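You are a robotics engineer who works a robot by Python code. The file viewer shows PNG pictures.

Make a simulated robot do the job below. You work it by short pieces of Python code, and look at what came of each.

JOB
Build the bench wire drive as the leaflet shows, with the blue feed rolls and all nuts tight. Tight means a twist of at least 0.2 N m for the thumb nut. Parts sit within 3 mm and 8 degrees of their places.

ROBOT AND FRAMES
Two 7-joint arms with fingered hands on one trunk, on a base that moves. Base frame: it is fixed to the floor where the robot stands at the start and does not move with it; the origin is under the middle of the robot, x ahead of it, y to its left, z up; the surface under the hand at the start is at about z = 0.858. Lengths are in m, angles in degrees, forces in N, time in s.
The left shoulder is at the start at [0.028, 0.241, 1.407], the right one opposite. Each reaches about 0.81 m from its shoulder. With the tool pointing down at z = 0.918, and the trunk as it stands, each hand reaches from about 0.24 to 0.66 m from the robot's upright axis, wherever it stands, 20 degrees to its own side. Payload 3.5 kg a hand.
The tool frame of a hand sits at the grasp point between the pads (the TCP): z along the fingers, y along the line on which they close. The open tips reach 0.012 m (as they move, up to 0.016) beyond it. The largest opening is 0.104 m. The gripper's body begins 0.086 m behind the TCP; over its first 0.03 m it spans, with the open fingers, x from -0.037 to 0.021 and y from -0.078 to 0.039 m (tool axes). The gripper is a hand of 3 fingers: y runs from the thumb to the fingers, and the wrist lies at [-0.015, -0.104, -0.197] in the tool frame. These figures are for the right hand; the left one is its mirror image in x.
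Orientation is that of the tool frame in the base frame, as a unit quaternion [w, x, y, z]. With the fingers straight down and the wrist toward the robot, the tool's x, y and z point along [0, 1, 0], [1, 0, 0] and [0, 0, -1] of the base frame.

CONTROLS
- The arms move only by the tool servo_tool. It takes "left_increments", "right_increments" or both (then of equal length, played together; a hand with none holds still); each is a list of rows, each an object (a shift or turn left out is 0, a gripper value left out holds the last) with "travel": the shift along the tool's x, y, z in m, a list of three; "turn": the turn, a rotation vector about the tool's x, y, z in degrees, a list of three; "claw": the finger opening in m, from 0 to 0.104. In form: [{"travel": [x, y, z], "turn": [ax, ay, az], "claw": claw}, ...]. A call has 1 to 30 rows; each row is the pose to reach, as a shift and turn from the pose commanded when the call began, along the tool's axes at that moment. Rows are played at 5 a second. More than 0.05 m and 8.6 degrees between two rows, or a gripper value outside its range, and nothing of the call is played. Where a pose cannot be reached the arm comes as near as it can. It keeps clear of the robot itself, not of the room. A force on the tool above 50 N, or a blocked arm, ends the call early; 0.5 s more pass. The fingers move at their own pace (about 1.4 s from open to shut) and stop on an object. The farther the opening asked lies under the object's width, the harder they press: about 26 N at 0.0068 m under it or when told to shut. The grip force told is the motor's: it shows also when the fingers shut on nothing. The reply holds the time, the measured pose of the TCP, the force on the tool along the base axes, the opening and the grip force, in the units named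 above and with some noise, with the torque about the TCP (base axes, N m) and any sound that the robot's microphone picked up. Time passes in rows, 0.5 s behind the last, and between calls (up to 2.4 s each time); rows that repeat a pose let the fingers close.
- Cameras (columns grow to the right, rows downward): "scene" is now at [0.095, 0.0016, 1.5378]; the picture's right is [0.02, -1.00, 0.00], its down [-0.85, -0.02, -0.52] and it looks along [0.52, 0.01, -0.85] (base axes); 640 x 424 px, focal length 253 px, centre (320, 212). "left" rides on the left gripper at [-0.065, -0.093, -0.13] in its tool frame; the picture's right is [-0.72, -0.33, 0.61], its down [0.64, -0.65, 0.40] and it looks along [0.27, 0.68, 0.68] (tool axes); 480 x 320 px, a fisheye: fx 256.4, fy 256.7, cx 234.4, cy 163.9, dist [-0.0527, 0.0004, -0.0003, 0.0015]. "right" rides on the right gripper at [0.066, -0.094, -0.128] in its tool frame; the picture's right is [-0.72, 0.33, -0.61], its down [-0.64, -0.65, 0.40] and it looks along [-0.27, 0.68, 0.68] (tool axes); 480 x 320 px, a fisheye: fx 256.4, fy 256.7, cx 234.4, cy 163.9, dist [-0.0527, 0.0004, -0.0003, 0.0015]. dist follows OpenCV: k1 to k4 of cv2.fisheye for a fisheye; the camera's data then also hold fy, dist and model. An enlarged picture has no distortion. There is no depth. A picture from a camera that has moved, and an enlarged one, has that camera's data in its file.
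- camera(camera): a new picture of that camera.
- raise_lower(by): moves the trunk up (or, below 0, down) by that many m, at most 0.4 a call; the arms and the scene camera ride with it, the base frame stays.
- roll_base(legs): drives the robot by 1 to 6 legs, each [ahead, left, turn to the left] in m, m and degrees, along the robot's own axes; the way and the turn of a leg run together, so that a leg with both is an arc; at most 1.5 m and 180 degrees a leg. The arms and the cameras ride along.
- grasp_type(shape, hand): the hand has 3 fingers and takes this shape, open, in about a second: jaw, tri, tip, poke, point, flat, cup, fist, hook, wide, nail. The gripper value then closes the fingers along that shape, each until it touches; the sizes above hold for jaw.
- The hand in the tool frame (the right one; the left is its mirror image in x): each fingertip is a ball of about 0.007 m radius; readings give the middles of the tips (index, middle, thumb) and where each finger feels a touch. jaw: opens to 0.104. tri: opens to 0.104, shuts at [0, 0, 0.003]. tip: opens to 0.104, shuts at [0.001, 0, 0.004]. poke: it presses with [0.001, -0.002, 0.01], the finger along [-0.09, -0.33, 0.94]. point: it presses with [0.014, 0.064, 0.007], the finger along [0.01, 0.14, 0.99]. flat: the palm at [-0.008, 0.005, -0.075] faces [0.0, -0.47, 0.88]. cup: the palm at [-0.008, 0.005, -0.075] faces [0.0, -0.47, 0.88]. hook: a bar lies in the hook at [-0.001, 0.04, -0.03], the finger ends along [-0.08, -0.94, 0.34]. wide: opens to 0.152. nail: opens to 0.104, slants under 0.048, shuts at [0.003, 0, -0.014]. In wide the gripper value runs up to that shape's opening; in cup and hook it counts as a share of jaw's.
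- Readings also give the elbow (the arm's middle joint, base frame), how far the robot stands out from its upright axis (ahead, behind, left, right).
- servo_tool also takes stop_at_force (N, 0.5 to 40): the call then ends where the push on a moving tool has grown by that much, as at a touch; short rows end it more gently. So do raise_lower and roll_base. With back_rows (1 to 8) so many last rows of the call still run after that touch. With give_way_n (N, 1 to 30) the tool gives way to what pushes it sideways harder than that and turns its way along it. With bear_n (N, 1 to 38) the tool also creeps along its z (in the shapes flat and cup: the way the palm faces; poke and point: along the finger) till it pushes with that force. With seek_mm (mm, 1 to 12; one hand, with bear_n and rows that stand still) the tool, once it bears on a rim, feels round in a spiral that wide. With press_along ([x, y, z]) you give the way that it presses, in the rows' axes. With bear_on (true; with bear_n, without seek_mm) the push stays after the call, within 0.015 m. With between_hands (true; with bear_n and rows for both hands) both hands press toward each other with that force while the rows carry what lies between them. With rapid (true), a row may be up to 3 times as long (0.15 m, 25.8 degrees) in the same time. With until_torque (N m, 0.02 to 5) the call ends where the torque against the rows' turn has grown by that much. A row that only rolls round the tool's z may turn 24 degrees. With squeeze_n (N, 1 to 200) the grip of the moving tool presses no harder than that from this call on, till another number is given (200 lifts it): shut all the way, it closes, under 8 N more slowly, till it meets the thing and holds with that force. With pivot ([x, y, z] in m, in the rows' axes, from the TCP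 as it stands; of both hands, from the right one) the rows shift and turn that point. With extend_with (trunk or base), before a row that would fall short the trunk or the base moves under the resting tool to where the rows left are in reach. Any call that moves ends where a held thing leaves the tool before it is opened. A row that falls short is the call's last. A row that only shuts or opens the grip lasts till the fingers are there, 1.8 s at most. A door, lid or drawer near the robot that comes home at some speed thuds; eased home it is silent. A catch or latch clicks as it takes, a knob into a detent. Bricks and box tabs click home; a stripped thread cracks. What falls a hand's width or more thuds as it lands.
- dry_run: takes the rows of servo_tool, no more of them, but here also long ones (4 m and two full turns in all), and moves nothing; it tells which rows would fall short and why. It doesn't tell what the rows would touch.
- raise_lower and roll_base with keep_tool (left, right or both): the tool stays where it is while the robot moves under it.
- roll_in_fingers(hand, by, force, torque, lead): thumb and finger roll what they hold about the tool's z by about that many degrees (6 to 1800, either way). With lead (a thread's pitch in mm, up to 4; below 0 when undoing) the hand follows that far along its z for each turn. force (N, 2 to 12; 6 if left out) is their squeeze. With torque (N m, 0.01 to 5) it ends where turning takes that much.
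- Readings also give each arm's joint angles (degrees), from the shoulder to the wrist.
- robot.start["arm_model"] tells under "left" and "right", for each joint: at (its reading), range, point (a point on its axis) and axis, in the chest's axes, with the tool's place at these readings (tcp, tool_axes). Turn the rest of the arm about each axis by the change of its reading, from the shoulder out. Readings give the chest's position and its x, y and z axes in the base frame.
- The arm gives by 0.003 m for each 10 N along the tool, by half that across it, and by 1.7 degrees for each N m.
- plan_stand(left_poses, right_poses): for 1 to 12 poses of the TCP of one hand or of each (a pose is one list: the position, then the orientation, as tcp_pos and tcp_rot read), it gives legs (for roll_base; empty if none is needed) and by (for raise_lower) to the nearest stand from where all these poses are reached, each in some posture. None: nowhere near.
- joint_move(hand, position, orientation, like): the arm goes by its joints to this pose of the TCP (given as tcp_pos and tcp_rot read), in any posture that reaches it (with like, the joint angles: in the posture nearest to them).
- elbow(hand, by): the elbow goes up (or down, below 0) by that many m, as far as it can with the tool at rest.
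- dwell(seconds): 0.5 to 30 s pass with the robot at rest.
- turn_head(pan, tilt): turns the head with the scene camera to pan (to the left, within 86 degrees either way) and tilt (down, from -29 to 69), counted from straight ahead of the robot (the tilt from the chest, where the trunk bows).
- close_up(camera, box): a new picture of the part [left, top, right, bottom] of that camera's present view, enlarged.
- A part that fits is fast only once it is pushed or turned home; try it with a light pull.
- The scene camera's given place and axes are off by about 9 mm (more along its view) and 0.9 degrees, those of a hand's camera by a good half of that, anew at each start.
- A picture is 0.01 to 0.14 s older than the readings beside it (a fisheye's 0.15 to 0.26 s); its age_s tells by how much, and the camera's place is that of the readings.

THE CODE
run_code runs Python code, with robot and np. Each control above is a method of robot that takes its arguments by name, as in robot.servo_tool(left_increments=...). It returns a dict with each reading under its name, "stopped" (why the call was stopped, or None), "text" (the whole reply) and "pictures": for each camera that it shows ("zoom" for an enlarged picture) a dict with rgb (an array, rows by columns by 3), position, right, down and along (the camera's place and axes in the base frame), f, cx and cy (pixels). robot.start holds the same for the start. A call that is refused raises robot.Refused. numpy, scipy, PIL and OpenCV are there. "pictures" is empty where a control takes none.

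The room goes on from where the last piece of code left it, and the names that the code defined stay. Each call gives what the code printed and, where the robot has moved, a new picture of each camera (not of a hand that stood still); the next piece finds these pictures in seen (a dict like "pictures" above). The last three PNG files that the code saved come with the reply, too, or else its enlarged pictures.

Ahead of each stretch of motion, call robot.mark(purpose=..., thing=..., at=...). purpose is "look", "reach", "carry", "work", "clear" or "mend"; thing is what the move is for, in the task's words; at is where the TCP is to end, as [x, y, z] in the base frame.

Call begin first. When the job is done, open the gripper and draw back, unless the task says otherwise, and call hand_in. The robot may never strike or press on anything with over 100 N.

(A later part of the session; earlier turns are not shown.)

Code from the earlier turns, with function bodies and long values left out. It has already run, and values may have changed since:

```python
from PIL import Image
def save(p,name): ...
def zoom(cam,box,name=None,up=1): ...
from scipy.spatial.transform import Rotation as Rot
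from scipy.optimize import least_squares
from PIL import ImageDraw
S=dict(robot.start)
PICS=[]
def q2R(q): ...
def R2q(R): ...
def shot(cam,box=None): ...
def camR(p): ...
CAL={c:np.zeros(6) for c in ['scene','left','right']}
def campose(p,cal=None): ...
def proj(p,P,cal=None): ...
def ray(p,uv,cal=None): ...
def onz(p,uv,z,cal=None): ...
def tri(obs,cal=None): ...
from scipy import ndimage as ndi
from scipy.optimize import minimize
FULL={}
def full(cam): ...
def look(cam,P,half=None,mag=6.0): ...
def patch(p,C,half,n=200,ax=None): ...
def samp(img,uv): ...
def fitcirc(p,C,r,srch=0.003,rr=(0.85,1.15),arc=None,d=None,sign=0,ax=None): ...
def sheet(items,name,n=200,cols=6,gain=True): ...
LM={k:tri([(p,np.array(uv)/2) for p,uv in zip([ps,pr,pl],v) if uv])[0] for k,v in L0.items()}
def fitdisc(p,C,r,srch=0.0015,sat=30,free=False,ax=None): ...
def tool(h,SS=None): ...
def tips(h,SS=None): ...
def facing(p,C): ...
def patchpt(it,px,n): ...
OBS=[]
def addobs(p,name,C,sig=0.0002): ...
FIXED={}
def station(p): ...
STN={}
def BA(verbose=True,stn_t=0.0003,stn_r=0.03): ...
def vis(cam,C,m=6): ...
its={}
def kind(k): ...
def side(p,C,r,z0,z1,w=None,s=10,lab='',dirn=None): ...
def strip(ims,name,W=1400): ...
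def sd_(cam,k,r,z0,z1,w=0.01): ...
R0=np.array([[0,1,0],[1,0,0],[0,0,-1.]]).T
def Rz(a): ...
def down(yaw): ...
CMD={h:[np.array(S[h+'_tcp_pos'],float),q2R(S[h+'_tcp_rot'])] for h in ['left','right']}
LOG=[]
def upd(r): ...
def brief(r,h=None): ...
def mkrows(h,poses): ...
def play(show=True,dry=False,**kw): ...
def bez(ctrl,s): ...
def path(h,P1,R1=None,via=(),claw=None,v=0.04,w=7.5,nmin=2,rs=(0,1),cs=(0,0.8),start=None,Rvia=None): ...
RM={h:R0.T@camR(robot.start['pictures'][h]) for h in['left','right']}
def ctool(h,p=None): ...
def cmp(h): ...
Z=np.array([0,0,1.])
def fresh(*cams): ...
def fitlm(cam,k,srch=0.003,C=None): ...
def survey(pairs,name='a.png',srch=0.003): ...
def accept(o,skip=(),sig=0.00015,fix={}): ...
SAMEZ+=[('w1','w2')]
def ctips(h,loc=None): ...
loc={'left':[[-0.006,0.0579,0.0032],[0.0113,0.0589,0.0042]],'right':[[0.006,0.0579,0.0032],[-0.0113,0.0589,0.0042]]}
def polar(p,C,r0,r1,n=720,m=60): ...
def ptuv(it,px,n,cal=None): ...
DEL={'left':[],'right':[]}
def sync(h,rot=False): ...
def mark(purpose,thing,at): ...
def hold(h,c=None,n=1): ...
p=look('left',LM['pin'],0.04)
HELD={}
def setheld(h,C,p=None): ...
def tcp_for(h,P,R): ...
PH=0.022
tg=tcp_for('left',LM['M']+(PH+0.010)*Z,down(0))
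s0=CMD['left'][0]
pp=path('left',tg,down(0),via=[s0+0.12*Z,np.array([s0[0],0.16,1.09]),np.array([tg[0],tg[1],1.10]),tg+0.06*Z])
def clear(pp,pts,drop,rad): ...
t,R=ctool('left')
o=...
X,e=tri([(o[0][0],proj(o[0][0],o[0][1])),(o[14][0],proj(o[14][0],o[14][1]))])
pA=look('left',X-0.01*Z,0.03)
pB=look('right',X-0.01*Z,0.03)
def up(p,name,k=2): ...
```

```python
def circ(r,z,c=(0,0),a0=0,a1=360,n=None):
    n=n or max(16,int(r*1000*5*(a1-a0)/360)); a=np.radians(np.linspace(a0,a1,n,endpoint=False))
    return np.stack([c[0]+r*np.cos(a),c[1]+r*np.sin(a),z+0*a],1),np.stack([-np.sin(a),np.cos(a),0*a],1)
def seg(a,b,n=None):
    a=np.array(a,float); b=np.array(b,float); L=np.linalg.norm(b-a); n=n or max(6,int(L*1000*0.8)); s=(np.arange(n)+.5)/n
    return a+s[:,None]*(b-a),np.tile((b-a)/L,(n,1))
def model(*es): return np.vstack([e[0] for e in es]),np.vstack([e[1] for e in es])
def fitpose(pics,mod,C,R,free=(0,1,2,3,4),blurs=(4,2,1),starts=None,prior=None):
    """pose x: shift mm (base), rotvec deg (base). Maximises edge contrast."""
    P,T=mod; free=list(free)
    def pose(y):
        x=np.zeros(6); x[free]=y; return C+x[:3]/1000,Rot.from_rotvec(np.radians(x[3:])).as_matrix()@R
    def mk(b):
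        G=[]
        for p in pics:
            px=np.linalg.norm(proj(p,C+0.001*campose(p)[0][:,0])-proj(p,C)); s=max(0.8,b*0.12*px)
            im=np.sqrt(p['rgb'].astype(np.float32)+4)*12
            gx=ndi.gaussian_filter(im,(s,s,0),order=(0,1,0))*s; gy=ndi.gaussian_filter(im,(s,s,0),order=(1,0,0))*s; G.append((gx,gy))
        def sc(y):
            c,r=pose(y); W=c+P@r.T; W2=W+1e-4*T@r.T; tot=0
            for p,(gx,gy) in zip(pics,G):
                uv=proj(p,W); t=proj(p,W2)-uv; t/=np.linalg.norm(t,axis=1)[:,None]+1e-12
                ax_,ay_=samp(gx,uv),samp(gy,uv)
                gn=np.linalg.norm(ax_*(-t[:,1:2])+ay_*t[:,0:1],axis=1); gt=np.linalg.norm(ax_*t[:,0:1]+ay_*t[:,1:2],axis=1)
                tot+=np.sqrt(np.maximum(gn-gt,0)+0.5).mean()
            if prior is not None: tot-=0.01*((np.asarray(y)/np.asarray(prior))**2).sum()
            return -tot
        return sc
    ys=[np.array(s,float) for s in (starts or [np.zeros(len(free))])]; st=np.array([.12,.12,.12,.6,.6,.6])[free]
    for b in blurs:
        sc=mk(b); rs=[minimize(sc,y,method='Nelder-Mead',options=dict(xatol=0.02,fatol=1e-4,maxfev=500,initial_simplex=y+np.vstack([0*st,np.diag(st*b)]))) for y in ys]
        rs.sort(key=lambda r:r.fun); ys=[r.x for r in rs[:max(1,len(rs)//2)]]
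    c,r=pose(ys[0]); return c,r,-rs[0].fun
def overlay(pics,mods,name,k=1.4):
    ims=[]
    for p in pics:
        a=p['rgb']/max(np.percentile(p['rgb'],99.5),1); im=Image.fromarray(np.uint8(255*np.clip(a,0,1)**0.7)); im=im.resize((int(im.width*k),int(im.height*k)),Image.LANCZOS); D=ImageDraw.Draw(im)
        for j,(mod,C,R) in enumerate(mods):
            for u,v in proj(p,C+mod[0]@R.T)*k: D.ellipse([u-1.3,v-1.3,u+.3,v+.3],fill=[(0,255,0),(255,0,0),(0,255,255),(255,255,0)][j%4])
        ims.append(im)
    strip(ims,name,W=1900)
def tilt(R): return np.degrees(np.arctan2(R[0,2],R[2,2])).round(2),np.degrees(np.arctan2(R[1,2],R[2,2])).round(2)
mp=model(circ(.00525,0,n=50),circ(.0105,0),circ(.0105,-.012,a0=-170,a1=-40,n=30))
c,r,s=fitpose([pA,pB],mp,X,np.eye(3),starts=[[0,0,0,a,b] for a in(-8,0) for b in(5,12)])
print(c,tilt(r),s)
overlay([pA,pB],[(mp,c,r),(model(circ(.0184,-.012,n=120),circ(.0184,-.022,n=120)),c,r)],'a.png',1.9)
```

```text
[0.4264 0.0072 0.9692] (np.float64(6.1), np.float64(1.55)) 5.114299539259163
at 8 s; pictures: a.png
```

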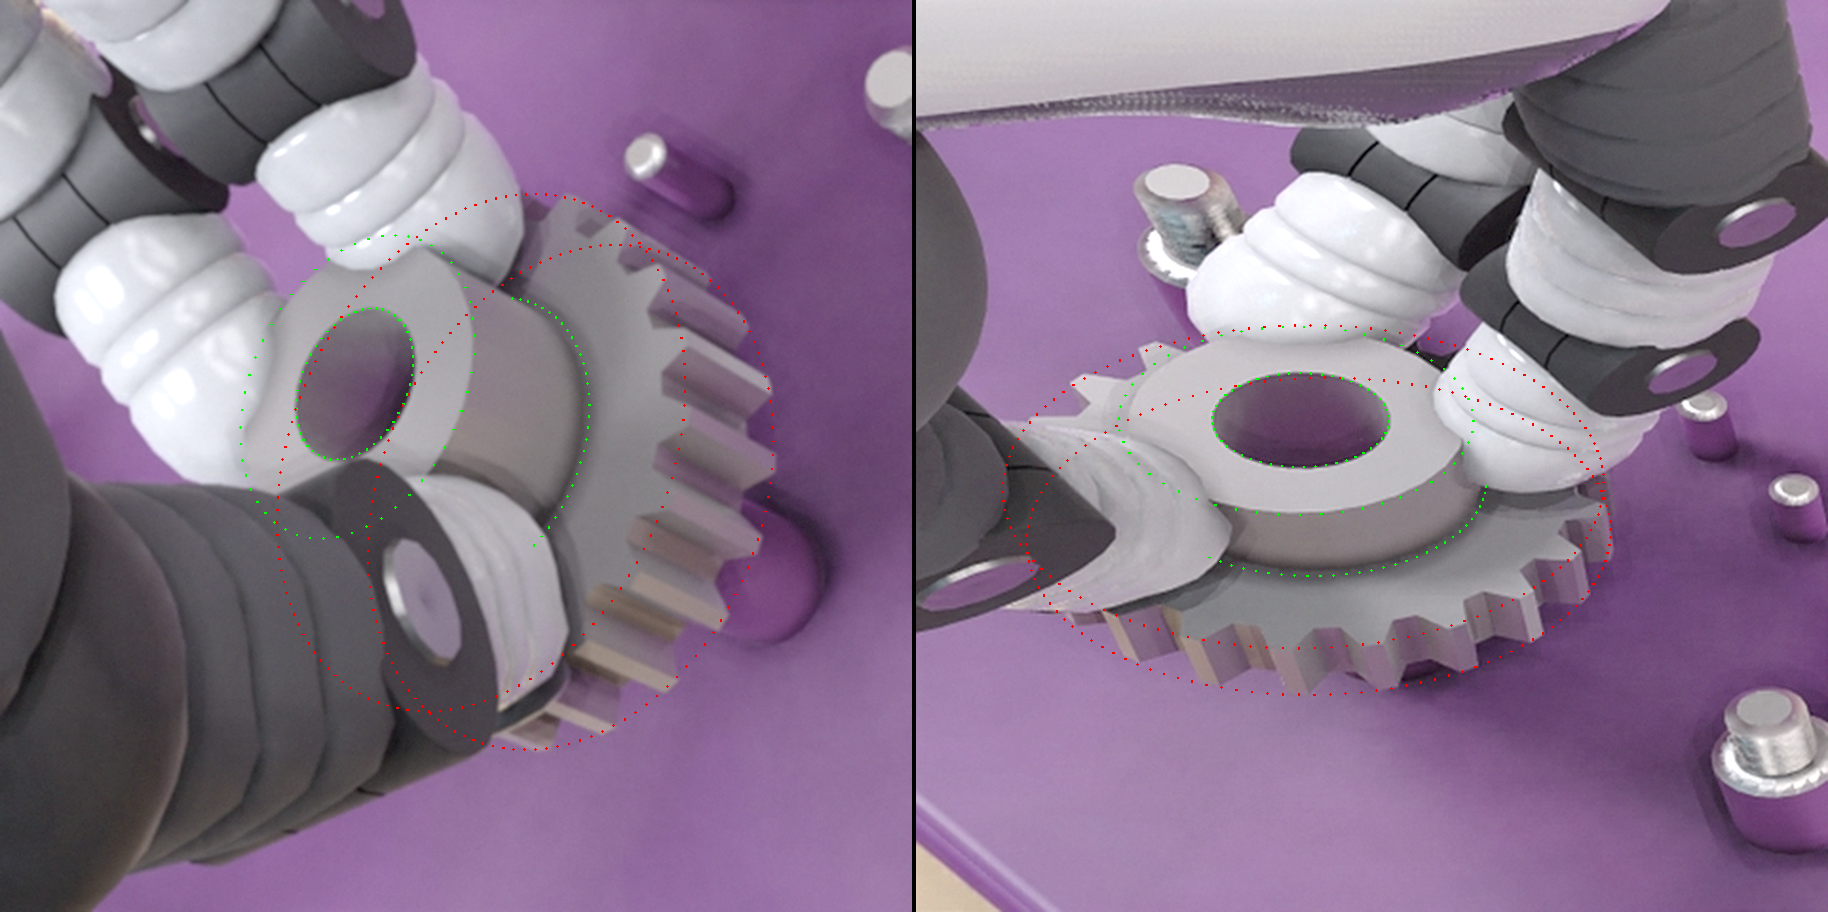

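```python
def teeth(N,rt,rr,z,ph=0,wt=0.12,wr=0.32,n=3):
    es=[]
    for k in range(N):
        A=lambda f,r: np.array([r*np.cos(np.radians(ph)+(k+f)*2*np.pi/N),r*np.sin(np.radians(ph)+(k+f)*2*np.pi/N),z])
        es+=[seg(A(-wr,rr),A(-wt,rt),n),seg(A(-wt,rt),A(wt,rt),1),seg(A(wt,rt),A(wr,rr),n),seg(A(wr,rr),A(1-wr,rr),2)]
    return model(*es)
mp=model(circ(.00525,0,n=70),circ(.010,0,n=70),teeth(22,.0184,.016,-.012))
c,r,s=fitpose([pA,pB],mp,c,r,free=range(6),starts=[[0,0,0,0,0,a] for a in(0,4,8,12)],blurs=(2,1)); print(c,tilt(r),s,np.degrees(np.arctan2(r[1,0],r[0,0])))
overlay([pA,pB],[(mp,c,r)],'a.png',1.9)
HP={}
def sethp(h,c,r):
    t,R=ctool(h); HP[h]=(R.T@(c-t),R.T@r); print('in hand',(HP[h][0]*1000).round(2),'tilt',tilt(R0@HP[h][1]))
def getp(h):
    t,R=ctool(h); return t+R@HP[h][0],R@HP[h][1]
def level(r):
    z=r[:,2]; a=np.cross(z,Z); s=np.linalg.norm(a)
    return Rot.from_rotvec(a/max(s,1e-12)*np.arctan2(s,z[2])).as_matrix()@r
def pose_for(h,c,r):
    R=r@HP[h][1].T; return np.asarray(c)-R@HP[h][0],R
sync('left',True); sethp('left',c,r)
P1,R1=pose_for('left',LM['M']+(PH+0.003)*Z,level(r))
print(P1,np.degrees(Rot.from_matrix(R1@R0.T).as_rotvec()))
```

```text
[0.4265 0.0072 0.9692] (np.float64(4.18), np.float64(1.14)) 4.074454604420866 9.599354336111412
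in hand [1.49 3.78 0.99] tilt (np.float64(4.16), np.float64(1.14))
[0.4199 0.0049 0.9627] [ 1.1359 -4.163  -0.0006]
at 8 s; pictures: a.png
```

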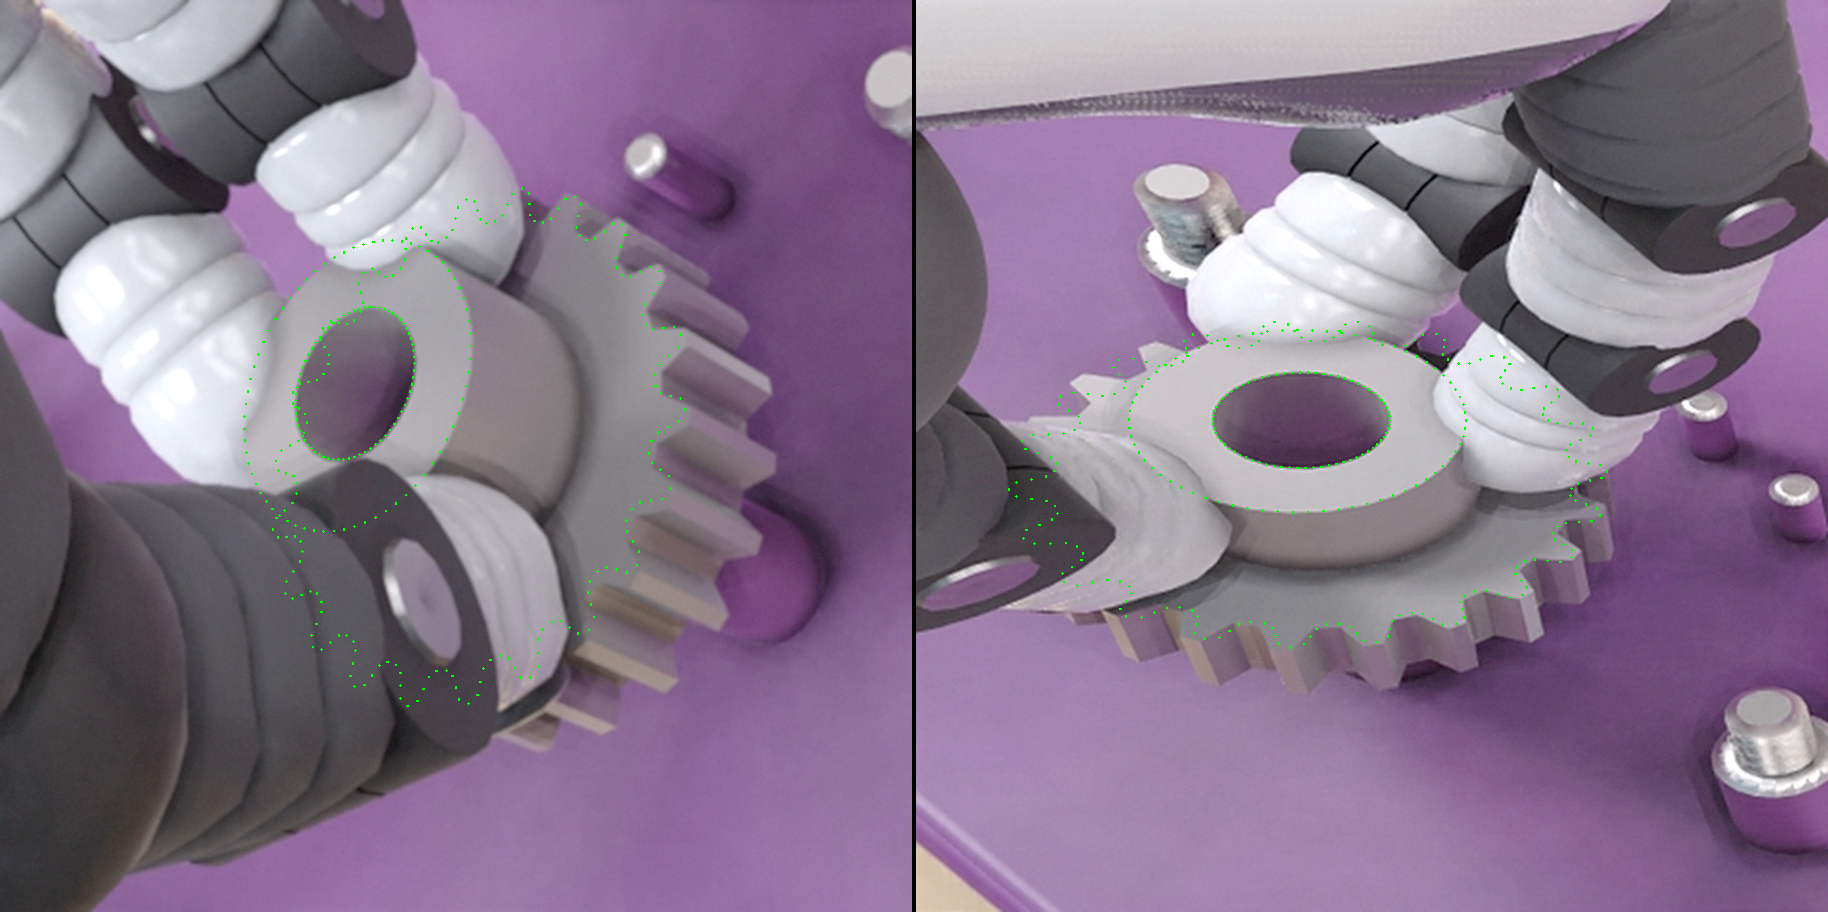

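```python
def toothfit(p,C,rm,Ns,arc=None):
    a=np.arange(1440)*2*np.pi/1440; E=np.stack([np.cos(a),np.sin(a),0*a],-1); img=p['rgb'].astype(np.float32)
    I=np.mean([samp(img,proj(p,C+(rm+d)*E)).mean(-1) for d in(-.0003,0,.0003)],0)
    I=I-ndi.uniform_filter1d(I,60,mode='wrap'); I/=np.sqrt(ndi.uniform_filter1d(I*I,120,mode='wrap'))+2
    m=np.ones(1440) if arc is None else (((np.degrees(a)-arc[0])%360)<(arc[1]-arc[0])).astype(float)
    return [(N,round(abs(z),2),round(float(np.degrees(np.angle(z))/N%(360/N)),2)) for N in Ns for z in[(I*m*np.exp(1j*N*a)).sum()/m.sum()]]
Cp=LM['pin']-0.012*Z
print(toothfit(its['left'][0][0],Cp,.0173,range(20,27)))
print(toothfit(its['scene'][0][0],Cp,.0173,range(20,27)))
print(toothfit(its['scene'][2][0],LM['g2'],.0205,range(24,31)))
print(toothfit(its['scene'][1][0],LM['g1'],.0205,range(24,31)))
for N in(21,22,23):
    mp=model(circ(.00525,0,n=70),circ(.010,0,n=70),teeth(N,.0184,.016,-.012))
    c_,r_,s=fitpose([pA,pB],mp,c,r,free=range(6),starts=[[0,0,0,0,0,a] for a in(0,4,8,12)],blurs=(2,1)); print(N,c_,tilt(r_),s,np.degrees(np.arctan2(r_[1,0],r_[0,0])))
```

```text
[(20, np.float64(0.05), 1.53), (21, np.float64(0.54), 9.11), (22, np.float64(0.12), 3.09), (23, np.float64(0.05), 2.54), (24, np.float64(0.03), 2.71), (25, np.float64(0.02), 5.55), (26, np.float64(0.0), 10.34)]
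[(20, np.float64(0.16), 16.47), (21, np.float64(0.43), 9.08), (22, np.float64(0.16), 1.78), (23, np.float64(0.08), 3.61), (24, np.float64(0.02), 9.87), (25, np.float64(0.03), 8.09), (26, np.float64(0.01), 11.99)]
[(24, np.float64(0.05), 6.86), (25, np.float64(0.65), 6.03), (26, np.float64(0.05), 12.5), (27, np.float64(0.01), 2.72), (28, np.float64(0.01), 9.56), (29, np.float64(0.01), 3.25), (30, np.float64(0.01), 8.4)]
[(24, np.float64(0.12), 13.43), (25, np.float64(0.56), 6.19), (26, np.float64(0.05), 12.02), (27, np.float64(0.08), 12.19), (28, np.float64(0.06), 11.31), (29, np.float64(0.02), 11.83), (30, np.float64(0.02), 2.83)]
21 [0.4264 0.0072 0.9692] (np.float64(4.6), np.float64(0.13)) 4.517251272542419 15.533689320105
22 [0.4265 0.0072 0.9692] (np.float64(4.16), np.float64(1.14)) 4.074581122150199 9.596806720939089
23 [0.4265 0.0073 0.9691] (np.float64(5.28), np.float64(0.06)) 4.024789137307138 21.60109577356328
at 8 s; pictures: none, as the robot has not moved
```

```python
MPIN=model(circ(.00525,0,n=70),circ(.010,0,n=70),teeth(21,.0184,.016,-.012))
c,r,s=fitpose([pA,pB],MPIN,c,r,free=range(6),starts=[[0,0,0,0,0,6]],blurs=(2,1)); sethp('left',c,r)
P1,R1=pose_for('left',LM['M']+(PH+0.003)*Z,level(r))
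play(left=path('left',P1,R1,v=0.005,w=2.5))
fresh('left','right'); cmp('left')
c,r=getp('left'); print('pred',c,tilt(r))
pA=look('left',c-0.01*Z,0.03); pB=look('right',c-0.01*Z,0.03)
c,r,s=fitpose([pA,pB],MPIN,c,r,free=range(6),blurs=(4,2,1)); print(c,tilt(r),s,'bottom-M',((c-r[:,2]*PH-LM['M'])*1000).round(2))
overlay([pA,pB],[(MPIN,c,r)],'a.png',1.4)
o=survey({'left':['AR','SR','RR','PR']},'b.png')
```

```text
in hand [1.48 3.76 0.98] tilt (np.float64(4.6), np.float64(0.12))
   clock: 9.1
   left_tcp_pos: [0.4207, 0.0063, 0.9617]
   left_tcp_rot: [0.028, 0.707, 0.706, 0.03]
   left_force: [-0.7, 0.8, -0.9]
   left_wrist_torque: [0.0, -0.01, 0.0]
   left_opening: 0.0114
   left_finger_force: 15.1
   left_shape: jaw
   left_fingertips: [[-0.0058, 0.0127, 0.0043], [0.0106, 0.0097, 0.0027], [0.0014, -0.0138, 0.0022]]
   left_touch: [[-0.0033, 0.0114, 0.0056], [0.0068, 0.007, 0.0024], [0.0029, -0.011, 0.0064]]
   left_joint angles: [19.0, 5.5, -54.0, 95.1, -16.5, -77.0, 56.2]
   left joints allow a turn about the tool's z of: [160.0, -20.0]
left cmd [0.4199 0.005  0.9627] read-cmd [ 0.78  1.34 -1.03] [ 0.05 -0.11 -0.08] cam-cmd [ 0.37  1.03 -0.16] [-0.12 -0.16 -0.12]
pred [0.4241 0.0075 0.9619] (np.float64(-0.16), np.float64(0.12))
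[0.4225 0.005  0.9635] (np.float64(-0.7), np.float64(-0.62)) 4.175471919463589 bottom-M [-0.98 -1.24  4.41]
at 9 s; pictures: scene, left, a.png, b.png
```

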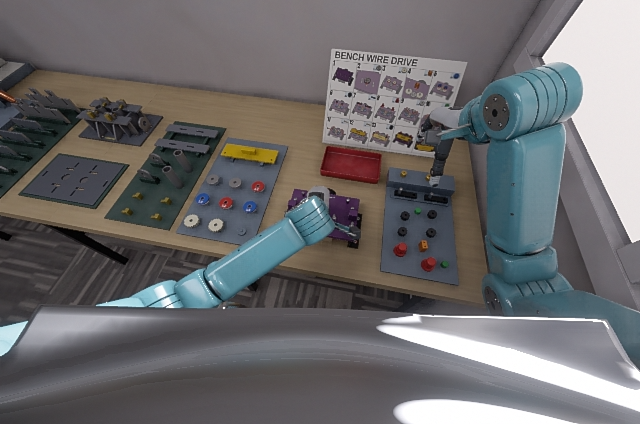

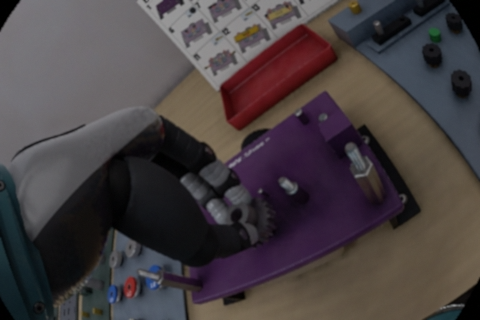

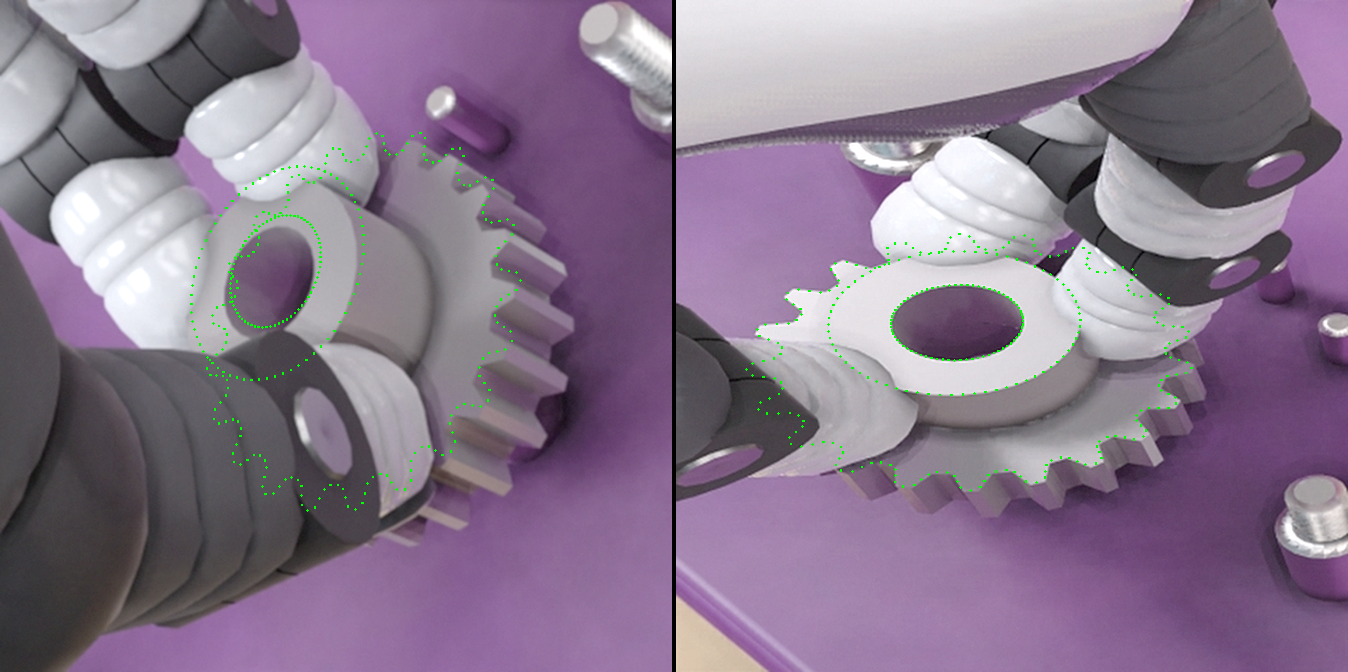

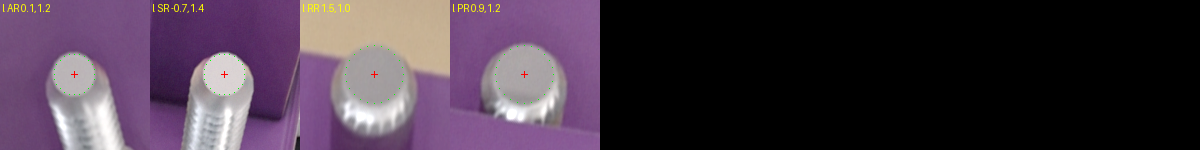

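```python
for l in LOG: print(l['clock'],l['right_tcp_pos'],l['right_tcp_rot'],l['left_tcp_pos'],l['robot x, y, heading'],l['chest position'])
for p in PICS[-22:]:
    if p['cam']=='left': print(p['id'],p['position'],p['along'],p['age_s'])
fresh('left'); print(FULL['left']['position'],FULL['left']['along']); cmp('left')
o=survey({'left':['AR','SR','RR','PR','n1','n3'],'right':['AR','SR','RR','PR','n1']},'b.png')
```

```text
2.2 [0.4433, -0.2072, 1.1625] [0.0, 0.706, 0.708, 0.0] [0.4162, 0.2368, 0.9341] [0.0012, -0.0022, 0.2] [0.0081, -0.0003, 1.4075]
3.5 [0.4433, -0.2072, 1.1625] [0.0, 0.706, 0.708, 0.0] [0.4199, 0.2416, 0.8861] [0.0012, -0.0022, 0.2] [0.0081, -0.0003, 1.4075]
4.6 [0.4433, -0.2073, 1.1625] [0.0, 0.706, 0.708, 0.0] [0.4199, 0.2409, 0.8874] [0.0012, -0.0022, 0.2] [0.008, -0.0004, 1.4075]
8.1 [0.4434, -0.2072, 1.1625] [0.0, 0.706, 0.708, 0.0] [0.4247, 0.0082, 0.9688] [0.0012, -0.0022, 0.2] [0.0082, -0.0003, 1.4074]
9.1 [0.4433, -0.2071, 1.1625] [0.0, 0.706, 0.708, 0.0] [0.4207, 0.0063, 0.9617] [0.0012, -0.0022, 0.2] [0.0081, -0.0002, 1.4074]
179 [ 0.3297 -0.0593  1.1002] [ 0.6826  0.2689 -0.6795] 0.221
180 [ 0.3297 -0.0593  1.1002] [ 0.6826  0.2689 -0.6795] 0.221
181 [ 0.3297 -0.0593  1.1002] [ 0.6826  0.2689 -0.6795] 0.221
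182 [ 0.3297 -0.0593  1.1002] [ 0.6826  0.2689 -0.6795] 0.221
183 [ 0.3297 -0.0593  1.1002] [ 0.6826  0.2689 -0.6795] 0.221
184 [ 0.3297 -0.0593  1.1002] [ 0.6826  0.2689 -0.6795] 0.221
189 [ 0.3297 -0.0593  1.1002] [ 0.6826  0.2689 -0.6795] 0.221
190 [ 0.3297 -0.0593  1.1002] [ 0.6826  0.2689 -0.6795] 0.221
192 [ 0.3297 -0.0593  1.1002] [ 0.6826  0.2689 -0.6795] 0.221
193 [ 0.3167 -0.0588  1.0844] [ 0.7373  0.2674 -0.6204] 0.221
195 [ 0.3167 -0.0588  1.0844] [ 0.7373  0.2674 -0.6204] 0.221
197 [ 0.3167 -0.0588  1.0844] [ 0.7373  0.2674 -0.6204] 0.221
198 [ 0.3167 -0.0588  1.0844] [ 0.7373  0.2674 -0.6204] 0.221
199 [ 0.3167 -0.0588  1.0844] [ 0.7373  0.2674 -0.6204] 0.221
200 [ 0.3167 -0.0588  1.0844] [ 0.7373  0.2674 -0.6204] 0.221
[ 0.3167 -0.0588  1.0844] [ 0.7373  0.2674 -0.6204]
left cmd [0.4199 0.005  0.9627] read-cmd [ 0.78  1.34 -1.03] [ 0.05 -0.11 -0.08] cam-cmd [ 0.37  1.03 -0.16] [-0.12 -0.16 -0.12]
at 9 s; pictures: b.png
```

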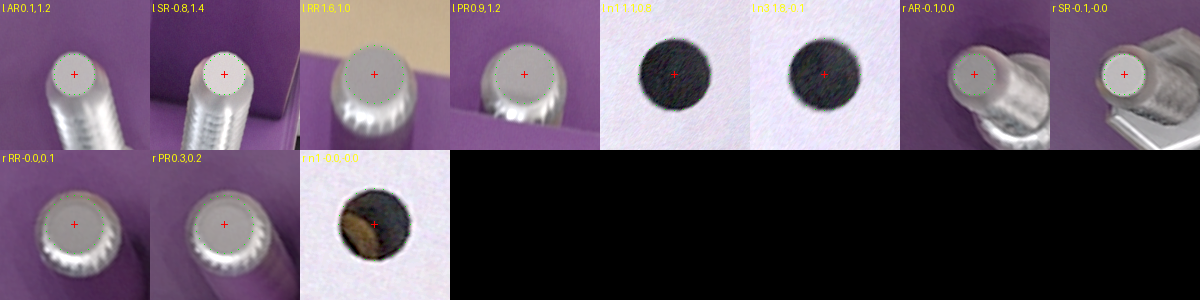

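```python
MOUNT={'left':np.array([-0.066,-0.0935,-0.130]),'right':np.array([0.066,-0.0935,-0.130])}
def campose(p,cal=None):
    R=camR(p)
    c=cal[p['cam']] if cal else CAL[p['cam']]+STN.get(station(p),0)
    return R@Rot.from_rotvec(c[:3]).as_matrix(), np.array(p['position'],float)+R@c[3:]
def ctool(h,p=None,raw=False,st=None):
    p=p or FULL[h]; R=camR(p); s=np.zeros(6) if raw else (STN.get(station(p),np.zeros(6)) if st is None else st)
    t=np.array(p['position'])+R@s[3:]; R=R@Rot.from_rotvec(s[:3]).as_matrix()@RM[h].T
    return t-R@MOUNT[h],R
SP={}  # station -> sample picture
for p in PICS: SP.setdefault(station(p),p)
ls=[s for s in SP if s[0]=='left']; print(len(ls))
# links: (station i, station j, change of the error in position [base], in rotation [base, rad])
LINKS=[(ls[0],ls[1],np.array([0,-.55,-.45])/1e3,np.radians([.01,-.02,-.06])),(ls[1],ls[2],np.array([.26,.54,.69])/1e3,np.radians([-.08,.04,-.02])),
 (ls[2],ls[3],np.array([-1.67,-.63,.34])/1e3,np.radians([.07,-.01,.08])),(ls[3],ls[4],np.array([.37,1.03,-.16])/1e3,np.radians([-.12,-.16,-.12]))]
TIPOBS={f'tip_{h}_{i}_0':(h,station(robot.start['pictures'][h]|{'cam':h}),np.array(loc[h][i])) for h in loc for i in(0,1)}
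for k in TIPOBS: FIXED.pop(k,None)
for k in ['tip_left_0_1','tip_left_1_1']: FIXED.pop(k,None)
READ={}  # station -> TCP reading
for h in['left','right']: READ[station(robot.start['pictures'][h]|{'cam':h})]=np.array(robot.start[h+'_tcp_pos'])
for s,i in zip(ls[1:],[0,2,3,4]): READ[s]=np.array(LOG[i]['left_tcp_pos'])
from scipy.sparse import lil_matrix
def BA(verbose=(),only=None,quiet=False):
    cams=['scene','left','right']; obs=OBS
    names=sorted({o['name'] for o in obs})
    sts=sorted({station(o['p']) for o in obs}|{s for l in LINKS for s in l[:2]}|set(READ))
    for o in obs: SP.setdefault(station(o['p']),o['p'])
    ni={n:i for i,n in enumerate(names)}; si={s:i for i,s in enumerate(sts)}
    for o in obs:
        if 'D' not in o: o['R0']=camR(o['p']); o['D']=o['R0'].T@ray(o['p'],o['uv'],{c:np.zeros(6) for c in cams})[1]; o['st']=station(o['p'])
    Ro=np.array([o['R0'] for o in obs]); T0=np.array([o['p']['position'] for o in obs],float); D=np.array([o['D'] for o in obs])
    ci=np.array([cams.index(o['p']['cam']) for o in obs]); li=np.array([ni[o['name']] for o in obs]); sj=np.array([si[o['st']] for o in obs]); sg=np.array([o['sig'] for o in obs])
    A=np.cross(D,[0.3,0.9,0.1]); A/=np.linalg.norm(A,axis=1)[:,None]; B=np.cross(D,A)
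    pri=np.array([[np.radians(.9)/1.3]*3+[.006]*3]+[[np.radians(.55)/1.3]*3+[.004]*3]*2)
    nl=len(names); ns=len(sts); spr=np.array([[np.radians(0.1)]*3+[0.0007]*3 if s[0]!='scene' else [np.radians(0.02)]*3+[0.0002]*3 for s in sts])
    SR_=np.array([camR(SP[s]) for s in sts]); arm=np.array([camR(SP[s])@RM[s[0]].T@MOUNT[s[0]] if s[0]!='scene' else np.zeros(3) for s in sts]); ST_=np.array([SP[s]['position'] for s in sts],float)
    LI=np.array([si[l[0]] for l in LINKS]); LJ=np.array([si[l[1]] for l in LINKS]); LP=np.array([l[2] for l in LINKS]); LR=np.array([l[3] for l in LINKS])
    RI=np.array([si[s] for s in READ]); RP=np.array([READ[s] for s in READ]); za=np.array([(ni[a],ni[b]) for a,b in SAMEZ if a in ni and b in ni])
    L00=np.array([LM[n] for n in names]); TO=[(ni[n],si[s],SR_[si[s]]@RM[h].T@l) for n,(h,s,l) in TIPOBS.items() if n in ni]
    def res(x,raw=False):
        c=x[:18].reshape(3,6); L=x[18:18+3*nl].reshape(-1,3); st=x[18+3*nl:].reshape(-1,6); cc=c[ci]+st[sj]
        Rc=Rot.from_rotvec(cc[:,:3]).as_matrix(); X=np.einsum('nji,nj->ni',Ro,L[li]-T0)-cc[:,3:]; X=np.einsum('nji,nj->ni',Rc,X)
        e=np.stack([(X*A).sum(1),(X*B).sum(1)],1)
        if raw: return e
        e=e/sg[:,None]; n2=(e**2).sum(1,keepdims=True); e=e*np.sqrt(8*(np.sqrt(1+n2/4)-1)/np.maximum(n2,1e-12))
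        w=np.einsum('nij,nj->ni',SR_,st[:,:3]); dp=np.einsum('nij,nj->ni',SR_,st[:,3:])-np.cross(w,arm); tp=ST_-arm+dp
        r=[e.ravel(),(c/pri).ravel(),(st/spr).ravel(),((dp[LJ]-dp[LI]+LP)/0.0003).ravel(),((w[LJ]-w[LI]+LR)/np.radians(0.06)).ravel(),((tp[RI]-RP)/0.0008).ravel(),(L[za[:,0],2]-L[za[:,1],2])/0.0001,((L-L00)/0.05).ravel()]
        for n,s,l in TO: r.append((L[n]-tp[s]-l-np.cross(w[s],l))/0.0005)
        for n,(P,s) in FIXED.items():
            if n in ni: r.append((L[ni[n]]-P)/s)
        return np.concatenate(r)
    x=np.concatenate([np.concatenate([CAL[c] for c in cams]),L00.ravel(),np.concatenate([STN.get(s,np.zeros(6)) for s in sts])])
    act=np.arange(len(x)) if only is None else np.concatenate([18+3*nl+6*si[s]+np.arange(6) for s in only if s in si])
    for it in range(5):
        r0=res(x); J=np.empty((len(r0),len(act)))
        for k,i in enumerate(act): y=x.copy(); y[i]+=1e-6; J[:,k]=(res(y)-r0)/1e-6
        H=J.T@J; dx=-np.linalg.solve(H,J.T@r0); x[act]+=dx
        if abs(dx).max()<2e-5: break
    sd=np.zeros(len(x)); sd[act]=np.sqrt(np.diag(np.linalg.inv(H)))
    for i,c in enumerate(cams): CAL[c]=x[6*i:6*i+6].copy()
    for n in names: LM[n]=x[18+3*ni[n]:21+3*ni[n]].copy()
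    for s in sts: STN[s]=x[18+3*nl+6*si[s]:24+3*nl+6*si[s]].copy()
    e=np.linalg.norm(res(x,True),axis=1); r0=res(x)
    print('rms mm %.3f n %d cost %.0f dof %d'%(np.sqrt((e**2).mean())*1000,len(e),r0@r0,len(r0)-len(x)-3*nl),'bad:',[(obs[i]['p']['cam'],obs[i]['p']['id'],obs[i]['name'],round(e[i]*1000,2)) for i in np.where(e>3*sg)[0]][-8:])
    if not quiet and only is None:
        for i,c in enumerate(cams): print(c,np.degrees(CAL[c][:3]).round(3),(CAL[c][3:]*1000).round(2),'sd',np.degrees(sd[6*i:6*i+3]).round(2),(sd[6*i+3:6*i+6]*1000).round(2))
    for n in verbose:
        if n in ni: print(n,LM[n],(sd[18+3*ni[n]:21+3*ni[n]]*1000).round(2))
accept(o,fix={'l RR':(75,75),'r PR':(77,79),'r RR':(75,77)})
BA(['M','AL','AR','SL','SR','pin','g1','g2','c1'])
for s in ls: print(np.degrees(STN[s][:3]).round(2),(STN[s][3:]*1000).round(2),((READ[s]-ctool('left',SP[s])[0])*1000).round(2))
for a,b in SAMEZ[:5]:
    d=LM[a]-LM[b]; print(a,b,np.linalg.norm(d)*1000,np.degrees(np.arctan2(-d[0],d[1])))
c,r,s=fitpose([pA,pB],MPIN,c,r,free=range(6),blurs=(6,3,1)); print(c,tilt(r),s,'bottom-M',((c-r[:,2]*PH-LM['M'])*1000).round(2))
overlay([pA,pB],[(MPIN,c,r)],'a.png',1.4)
```

```text
5
rms mm 0.149 n 126 cost 112 dof 202 bad: [('left', 203, 'SR', np.float64(0.72))]
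scene [-0.204 -0.306 -0.172] [ 4.79  8.31 -6.73] sd [0.08 0.08 0.08] [1.01 0.95 1.02]
left [ 0.33  -0.946  0.282] [ 2.52 -0.77  0.67] sd [0.09 0.09 0.09] [0.48 0.47 0.98]
right [-0.124 -0.065 -0.338] [ 6.95 -3.04  4.91] sd [0.11 0.12 0.1 ] [0.58 0.52 1.02]
M [0.4227 0.0075 0.9373] [0.84 0.47 0.97]
AL [0.4407 0.0412 0.9531] [0.8  0.44 0.81]
AR [ 0.4288 -0.0301  0.9531] [0.79 0.43 0.81]
SL [0.4181 0.0958 0.9853] [0.79 0.46 0.79]
SR [ 0.3894 -0.0746  0.9853] [0.77 0.45 0.8 ]
pin [0.4181 0.2415 0.8877] [1.13 0.75 1.65]
g1 [0.4308 0.3189 0.8758] [0.97 0.67 1.04]
g2 [0.444  0.3963 0.8758] [1.01 0.79 1.03]
c1 [ 0.5034 -0.2954  0.8671] [1.06 0.71 1.29]
[ 0.05 -0.01 -0.05] [0.13 0.83 0.25] [-0.61  1.1  -1.45]
[ 0.02  0.02 -0.06] [-0.27  0.52 -0.06] [-0.22 -0.74 -1.3 ]
[-0.02 -0.07 -0.02] [ 0.73  0.59 -0.  ] [0.56 0.06 0.29]
[ 0.02 -0.02 -0.  ] [-0.18  0.41  1.38] [ 0.72  0.73 -0.45]
[-0.15  0.06  0.15] [ 0.63 -0.63  0.46] [-0.28 -0.16 -0.3 ]
RL RR 132.50951968186615 -9.545502175920669
PL PR 164.90151740551198 -9.625671663016982
AL AR 72.3199052110885 -9.442529910088755
SL SR 172.79330616983708 -9.539730736158942
GL GR 13.035355412483128 -9.336028874939407
[0.4217 0.0063 0.9629] (np.float64(-1.0), np.float64(-0.96)) 4.940709843935013 bottom-M [-0.65 -0.83  3.58]
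at 9 s; pictures: a.png
```

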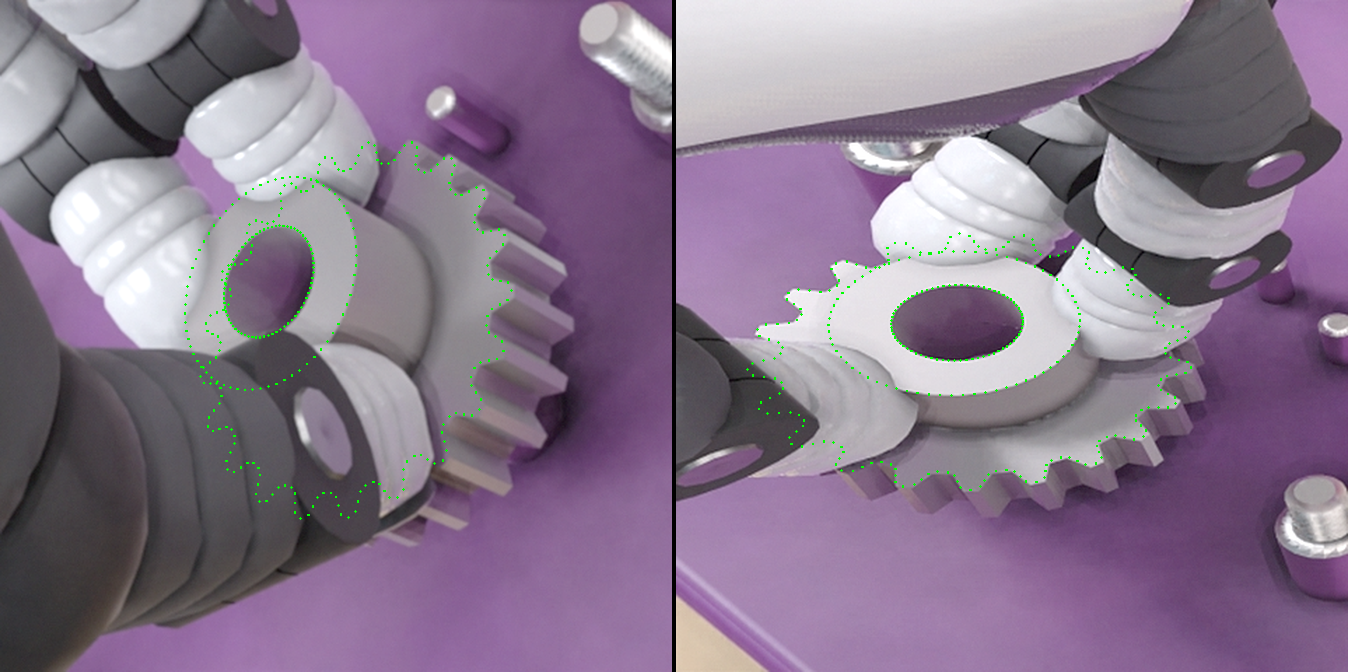

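```python
def pnp(s,sr=2.0,stt=0.01):
    ob=[o for o in OBS if station(o['p'])==s and not o['name'].startswith('tip')]; old=STN.get(s,np.zeros(6)).copy()
    def f(x,raw=False):
        STN[s]=x; e=[]
        for o in ob:
            t,d=ray(o['p'],o['uv']); v=LM[o['name']]-t; e.append((v-d*(v@d))/(1e-3 if raw else o['sig']))
        return np.array(e) if raw else np.r_[np.ravel(e),x[:3]/np.radians(sr),x[3:]/stt]
    r=least_squares(f,old,x_scale=1e-3); e=f(r.x,True); t,R=ctool(s[0],SP[s]) if s[0]!='scene' else (0,0); t0,R0_=ctool(s[0],SP[s],raw=True)
    print(len(ob),'tool dpos',((t-t0)*1000).round(2),'drot',np.degrees(Rot.from_matrix(R@R0_.T).as_rotvec()).round(2),dict(zip([o['name'] for o in ob],np.linalg.norm(e,axis=1).round(2).tolist())))
    STN[s]=old
for s in ls: 
    if any(station(o['p'])==s for o in OBS): pnp(s)
for i in(201,202,203,204,205,206): p=PICS[i]; print(p['cam'],p['box'],p['f'],p['cx'],p['cy'],p['along'],p['right'])
```

```text
26 tool dpos [-0.32  0.49 -0.62] drot [-0.06 -0.07 -0.  ] {'RL': 0.22, 'RR': 0.33, 'PL': 0.06, 'PR': 0.45, 'AL': 0.02, 'AR': 0.07, 'M': 0.16, 'GL': 0.1, 'GR': 0.14, 'SL': 0.04, 'SR': 0.13, 'pin': 0.05, 'b1': 0.04, 'r1': 0.08, 'r2': 0.05, 'w1': 0.01, 'gh1': 0.09, 'n1': 0.07, 'n3': 0.04, 'n4': 0.13, 'ap1': 0.18, 'ap2': 0.25, 'ah1': 0.06, 'ah2': 0.05, 'z1': 0.08, 'z2': 0.02}
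7 tool dpos [-0.32  0.43 -0.01] drot [-0.08 -0.01  0.01] {'pin': 0.01, 'b1': 0.01, 'r1': 0.04, 'g2': 0.03, 'gh1': 0.01, 'SL': 0.05, 'RL': 0.26}
7 tool dpos [ 0.56  0.72 -0.75] drot [ 0.06 -0.12  0.03] {'AR': 0.05, 'SR': 0.03, 'RR': 0.21, 'PR': 0.09, 'n1': 0.05, 'n3': 0.11, 'ah1': 0.12}
6 tool dpos [ 0.39 -0.55 -0.57] drot [0.08 0.73 0.06] {'AR': 0.03, 'SR': 0.03, 'RR': 0.12, 'PR': 0.13, 'n1': 0.02, 'n3': 0.02}
left None 256.4 234.4 163.9 [ 0.7373  0.2674 -0.6204] [-0.276  -0.7189 -0.6379]
left [np.float64(244.24208488602946), np.float64(140.3732781301258), np.float64(321.8778741821714), np.float64(218.00906742626773)] 1472.6 -56.2 145.1 [ 0.7373  0.2674 -0.6204] [-0.276  -0.7189 -0.6379]
left [np.float64(317.2095580702132), np.float64(110.20035819692245), np.float64(384.7323313553233), np.float64(177.72313148203258)] 1340.3 -452.2 364.1 [ 0.7373  0.2674 -0.6204] [-0.276  -0.7189 -0.6379]
left [np.float64(262.1246965144229), np.float64(74.64810419146283), np.float64(335.8870376733753), np.float64(148.41044535041516)] 1427.9 -155.6 562.5 [ 0.7373  0.2674 -0.6204] [-0.276  -0.7189 -0.6379]
left [np.float64(288.8686162708742), np.float64(81.15822318218076), np.float64(359.61372277772), np.float64(151.9033296890265)] 1373.2 -297.6 529.1 [ 0.7373  0.2674 -0.6204] [-0.276  -0.7189 -0.6379]
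left [np.float64(446.07448330980435), np.float64(62.48778163427303), np.float64(477.91774165617187), np.float64(94.33103998064057)] 839.9 -1021.9 719.8 [ 0.7373  0.2674 -0.6204] [-0.276  -0.7189 -0.6379]
at 9 s; pictures: none, as the robot has not moved
```

```python
s4=ls[4]; OBS[:]=[o_ for o_ in OBS if station(o_['p'])!=s4]; STN.pop(s4); BA(['M'])
upd(robot.dwell(seconds=0.5)); fresh('left','right'); print(S['left_tcp_pos'],FULL['left']['position'],FULL['left']['along'],FULL['left']['age_s'])
o=survey({'left':['AR','SR','RR','PR','n1','n3']},'b.png')
accept(o); s5=station(FULL['left']); SP.setdefault(s5,FULL['left']); pnp(s5); print(s5==s4)
```

```text
rms mm 0.122 n 120 cost 77 dof 190 bad: []
scene [-0.199 -0.311 -0.187] [ 4.92  8.4  -6.78] sd [0.08 0.08 0.08] [1.03 0.96 1.04]
left [ 0.347 -1.     0.233] [ 2.76 -0.66  0.69] sd [0.09 0.09 0.09] [0.49 0.48 1.03]
right [-0.117 -0.066 -0.356] [ 6.99 -3.02  4.93] sd [0.11 0.12 0.1 ] [0.59 0.52 1.05]
M [0.4227 0.0074 0.9372] [0.86 0.47 1.02]
[0.4207, 0.006, 0.9615] [ 0.3167 -0.0589  1.0842] [ 0.7373  0.2668 -0.6207] 0.232
6 tool dpos [ 0.21 -0.28 -0.89] drot [0.11 0.04 0.04] {'AR': 0.02, 'SR': 0.01, 'RR': 0.23, 'PR': 0.23, 'n1': 0.03, 'n3': 0.03}
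False
at 10 s; pictures: scene, b.png
```

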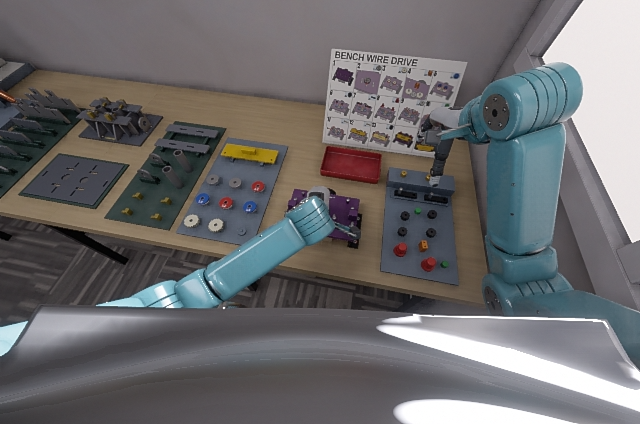

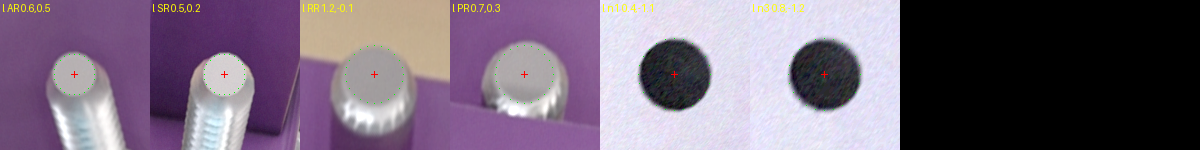

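```python
t4,R4=ctool('left',SP[s4],raw=True); t5,R5=ctool('left',SP[s5],raw=True)
l=LINKS.pop(); LINKS.append((l[0],s5,l[2]+(t5-t4),l[3]+Rot.from_matrix(R5@R4.T).as_rotvec())); READ.pop(s4); READ[s5]=np.array(S['left_tcp_pos'])
BA(['M','AL','AR'])
pA=look('left',c-0.01*Z,0.03); pB=look('right',c-0.01*Z,0.03)
c,r,s=fitpose([pA,pB],MPIN,c,r,free=range(6),blurs=(4,2,1)); print(c,tilt(r),s,'bottom-M',((c-r[:,2]*PH-LM['M'])*1000).round(2),np.degrees(np.arctan2(r[1,0],r[0,0])))
overlay([pA,pB],[(MPIN,c,r)],'a.png',1.4)
# chain bookkeeping
LAST={'left':None,'right':None}
def note_station(h):
    p=full(h); s=station(p); SP.setdefault(s,p); t,R=ctool(h,p,raw=True)
    e=(t-CMD[h][0],Rot.from_matrix(R@CMD[h][1].T).as_rotvec())
    if LAST[h] and LAST[h][0]!=s: LINKS.append((LAST[h][0],s,e[0]-LAST[h][1],e[1]-LAST[h][2]))
    if s not in READ and not(LAST[h] and np.linalg.norm(np.array(s[1:4])-np.array(LAST[h][0][1:4]))<0.001): READ[s]=np.array(S[h+'_tcp_pos'])
    LAST[h]=(s,*e); return s
def relabel(h):
    """name the commanded pose by the best estimate of the true one"""
    t,R=ctool(h); CMD[h]=[t.copy(),R.copy()]; t0,R0_=ctool(h,raw=True)
    LAST[h]=(station(FULL[h]),t0-t,Rot.from_matrix(R0_@R.T).as_rotvec())
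relabel('left'); relabel('right'); sethp('left',c,r); print(CMD)
```

```text
rms mm 0.122 n 126 cost 81 dof 202 bad: []
scene [-0.198 -0.308 -0.19 ] [ 4.94  8.45 -6.99] sd [0.08 0.08 0.08] [1.01 0.95 1.02]
left [ 0.354 -1.005  0.23 ] [ 2.77 -0.61  0.39] sd [0.09 0.09 0.09] [0.48 0.47 0.98]
right [-0.116 -0.067 -0.362] [ 7.02 -3.    4.66] sd [0.11 0.12 0.1 ] [0.58 0.52 1.02]
M [0.4225 0.0074 0.9375] [0.84 0.47 0.97]
AL [0.4404 0.0411 0.9534] [0.8  0.44 0.81]
AR [ 0.4286 -0.0302  0.9534] [0.79 0.43 0.81]
[0.4213 0.0062 0.9626] (np.float64(-1.33), np.float64(-0.86)) 5.020688000311877 bottom-M [-0.66 -0.86  3.12] 19.74000002512907
in hand [-0.37  0.43 -0.96] tilt (np.float64(3.33), np.float64(-0.78))
{'left': [array([0.421 , 0.0066, 0.9616]), array([[ 0.0014,  0.9967,  0.0812],
       [ 1.    , -0.0015,  0.0014],
       [ 0.0016,  0.0812, -0.9967]])], 'right': [array([ 0.4436, -0.2077,  1.1616]), array([[-0.0004,  1.    , -0.0001],
       [ 1.    ,  0.0004, -0.0004],
       [-0.0004, -0.0001, -1.    ]])]}
at 10 s; pictures: a.png
```

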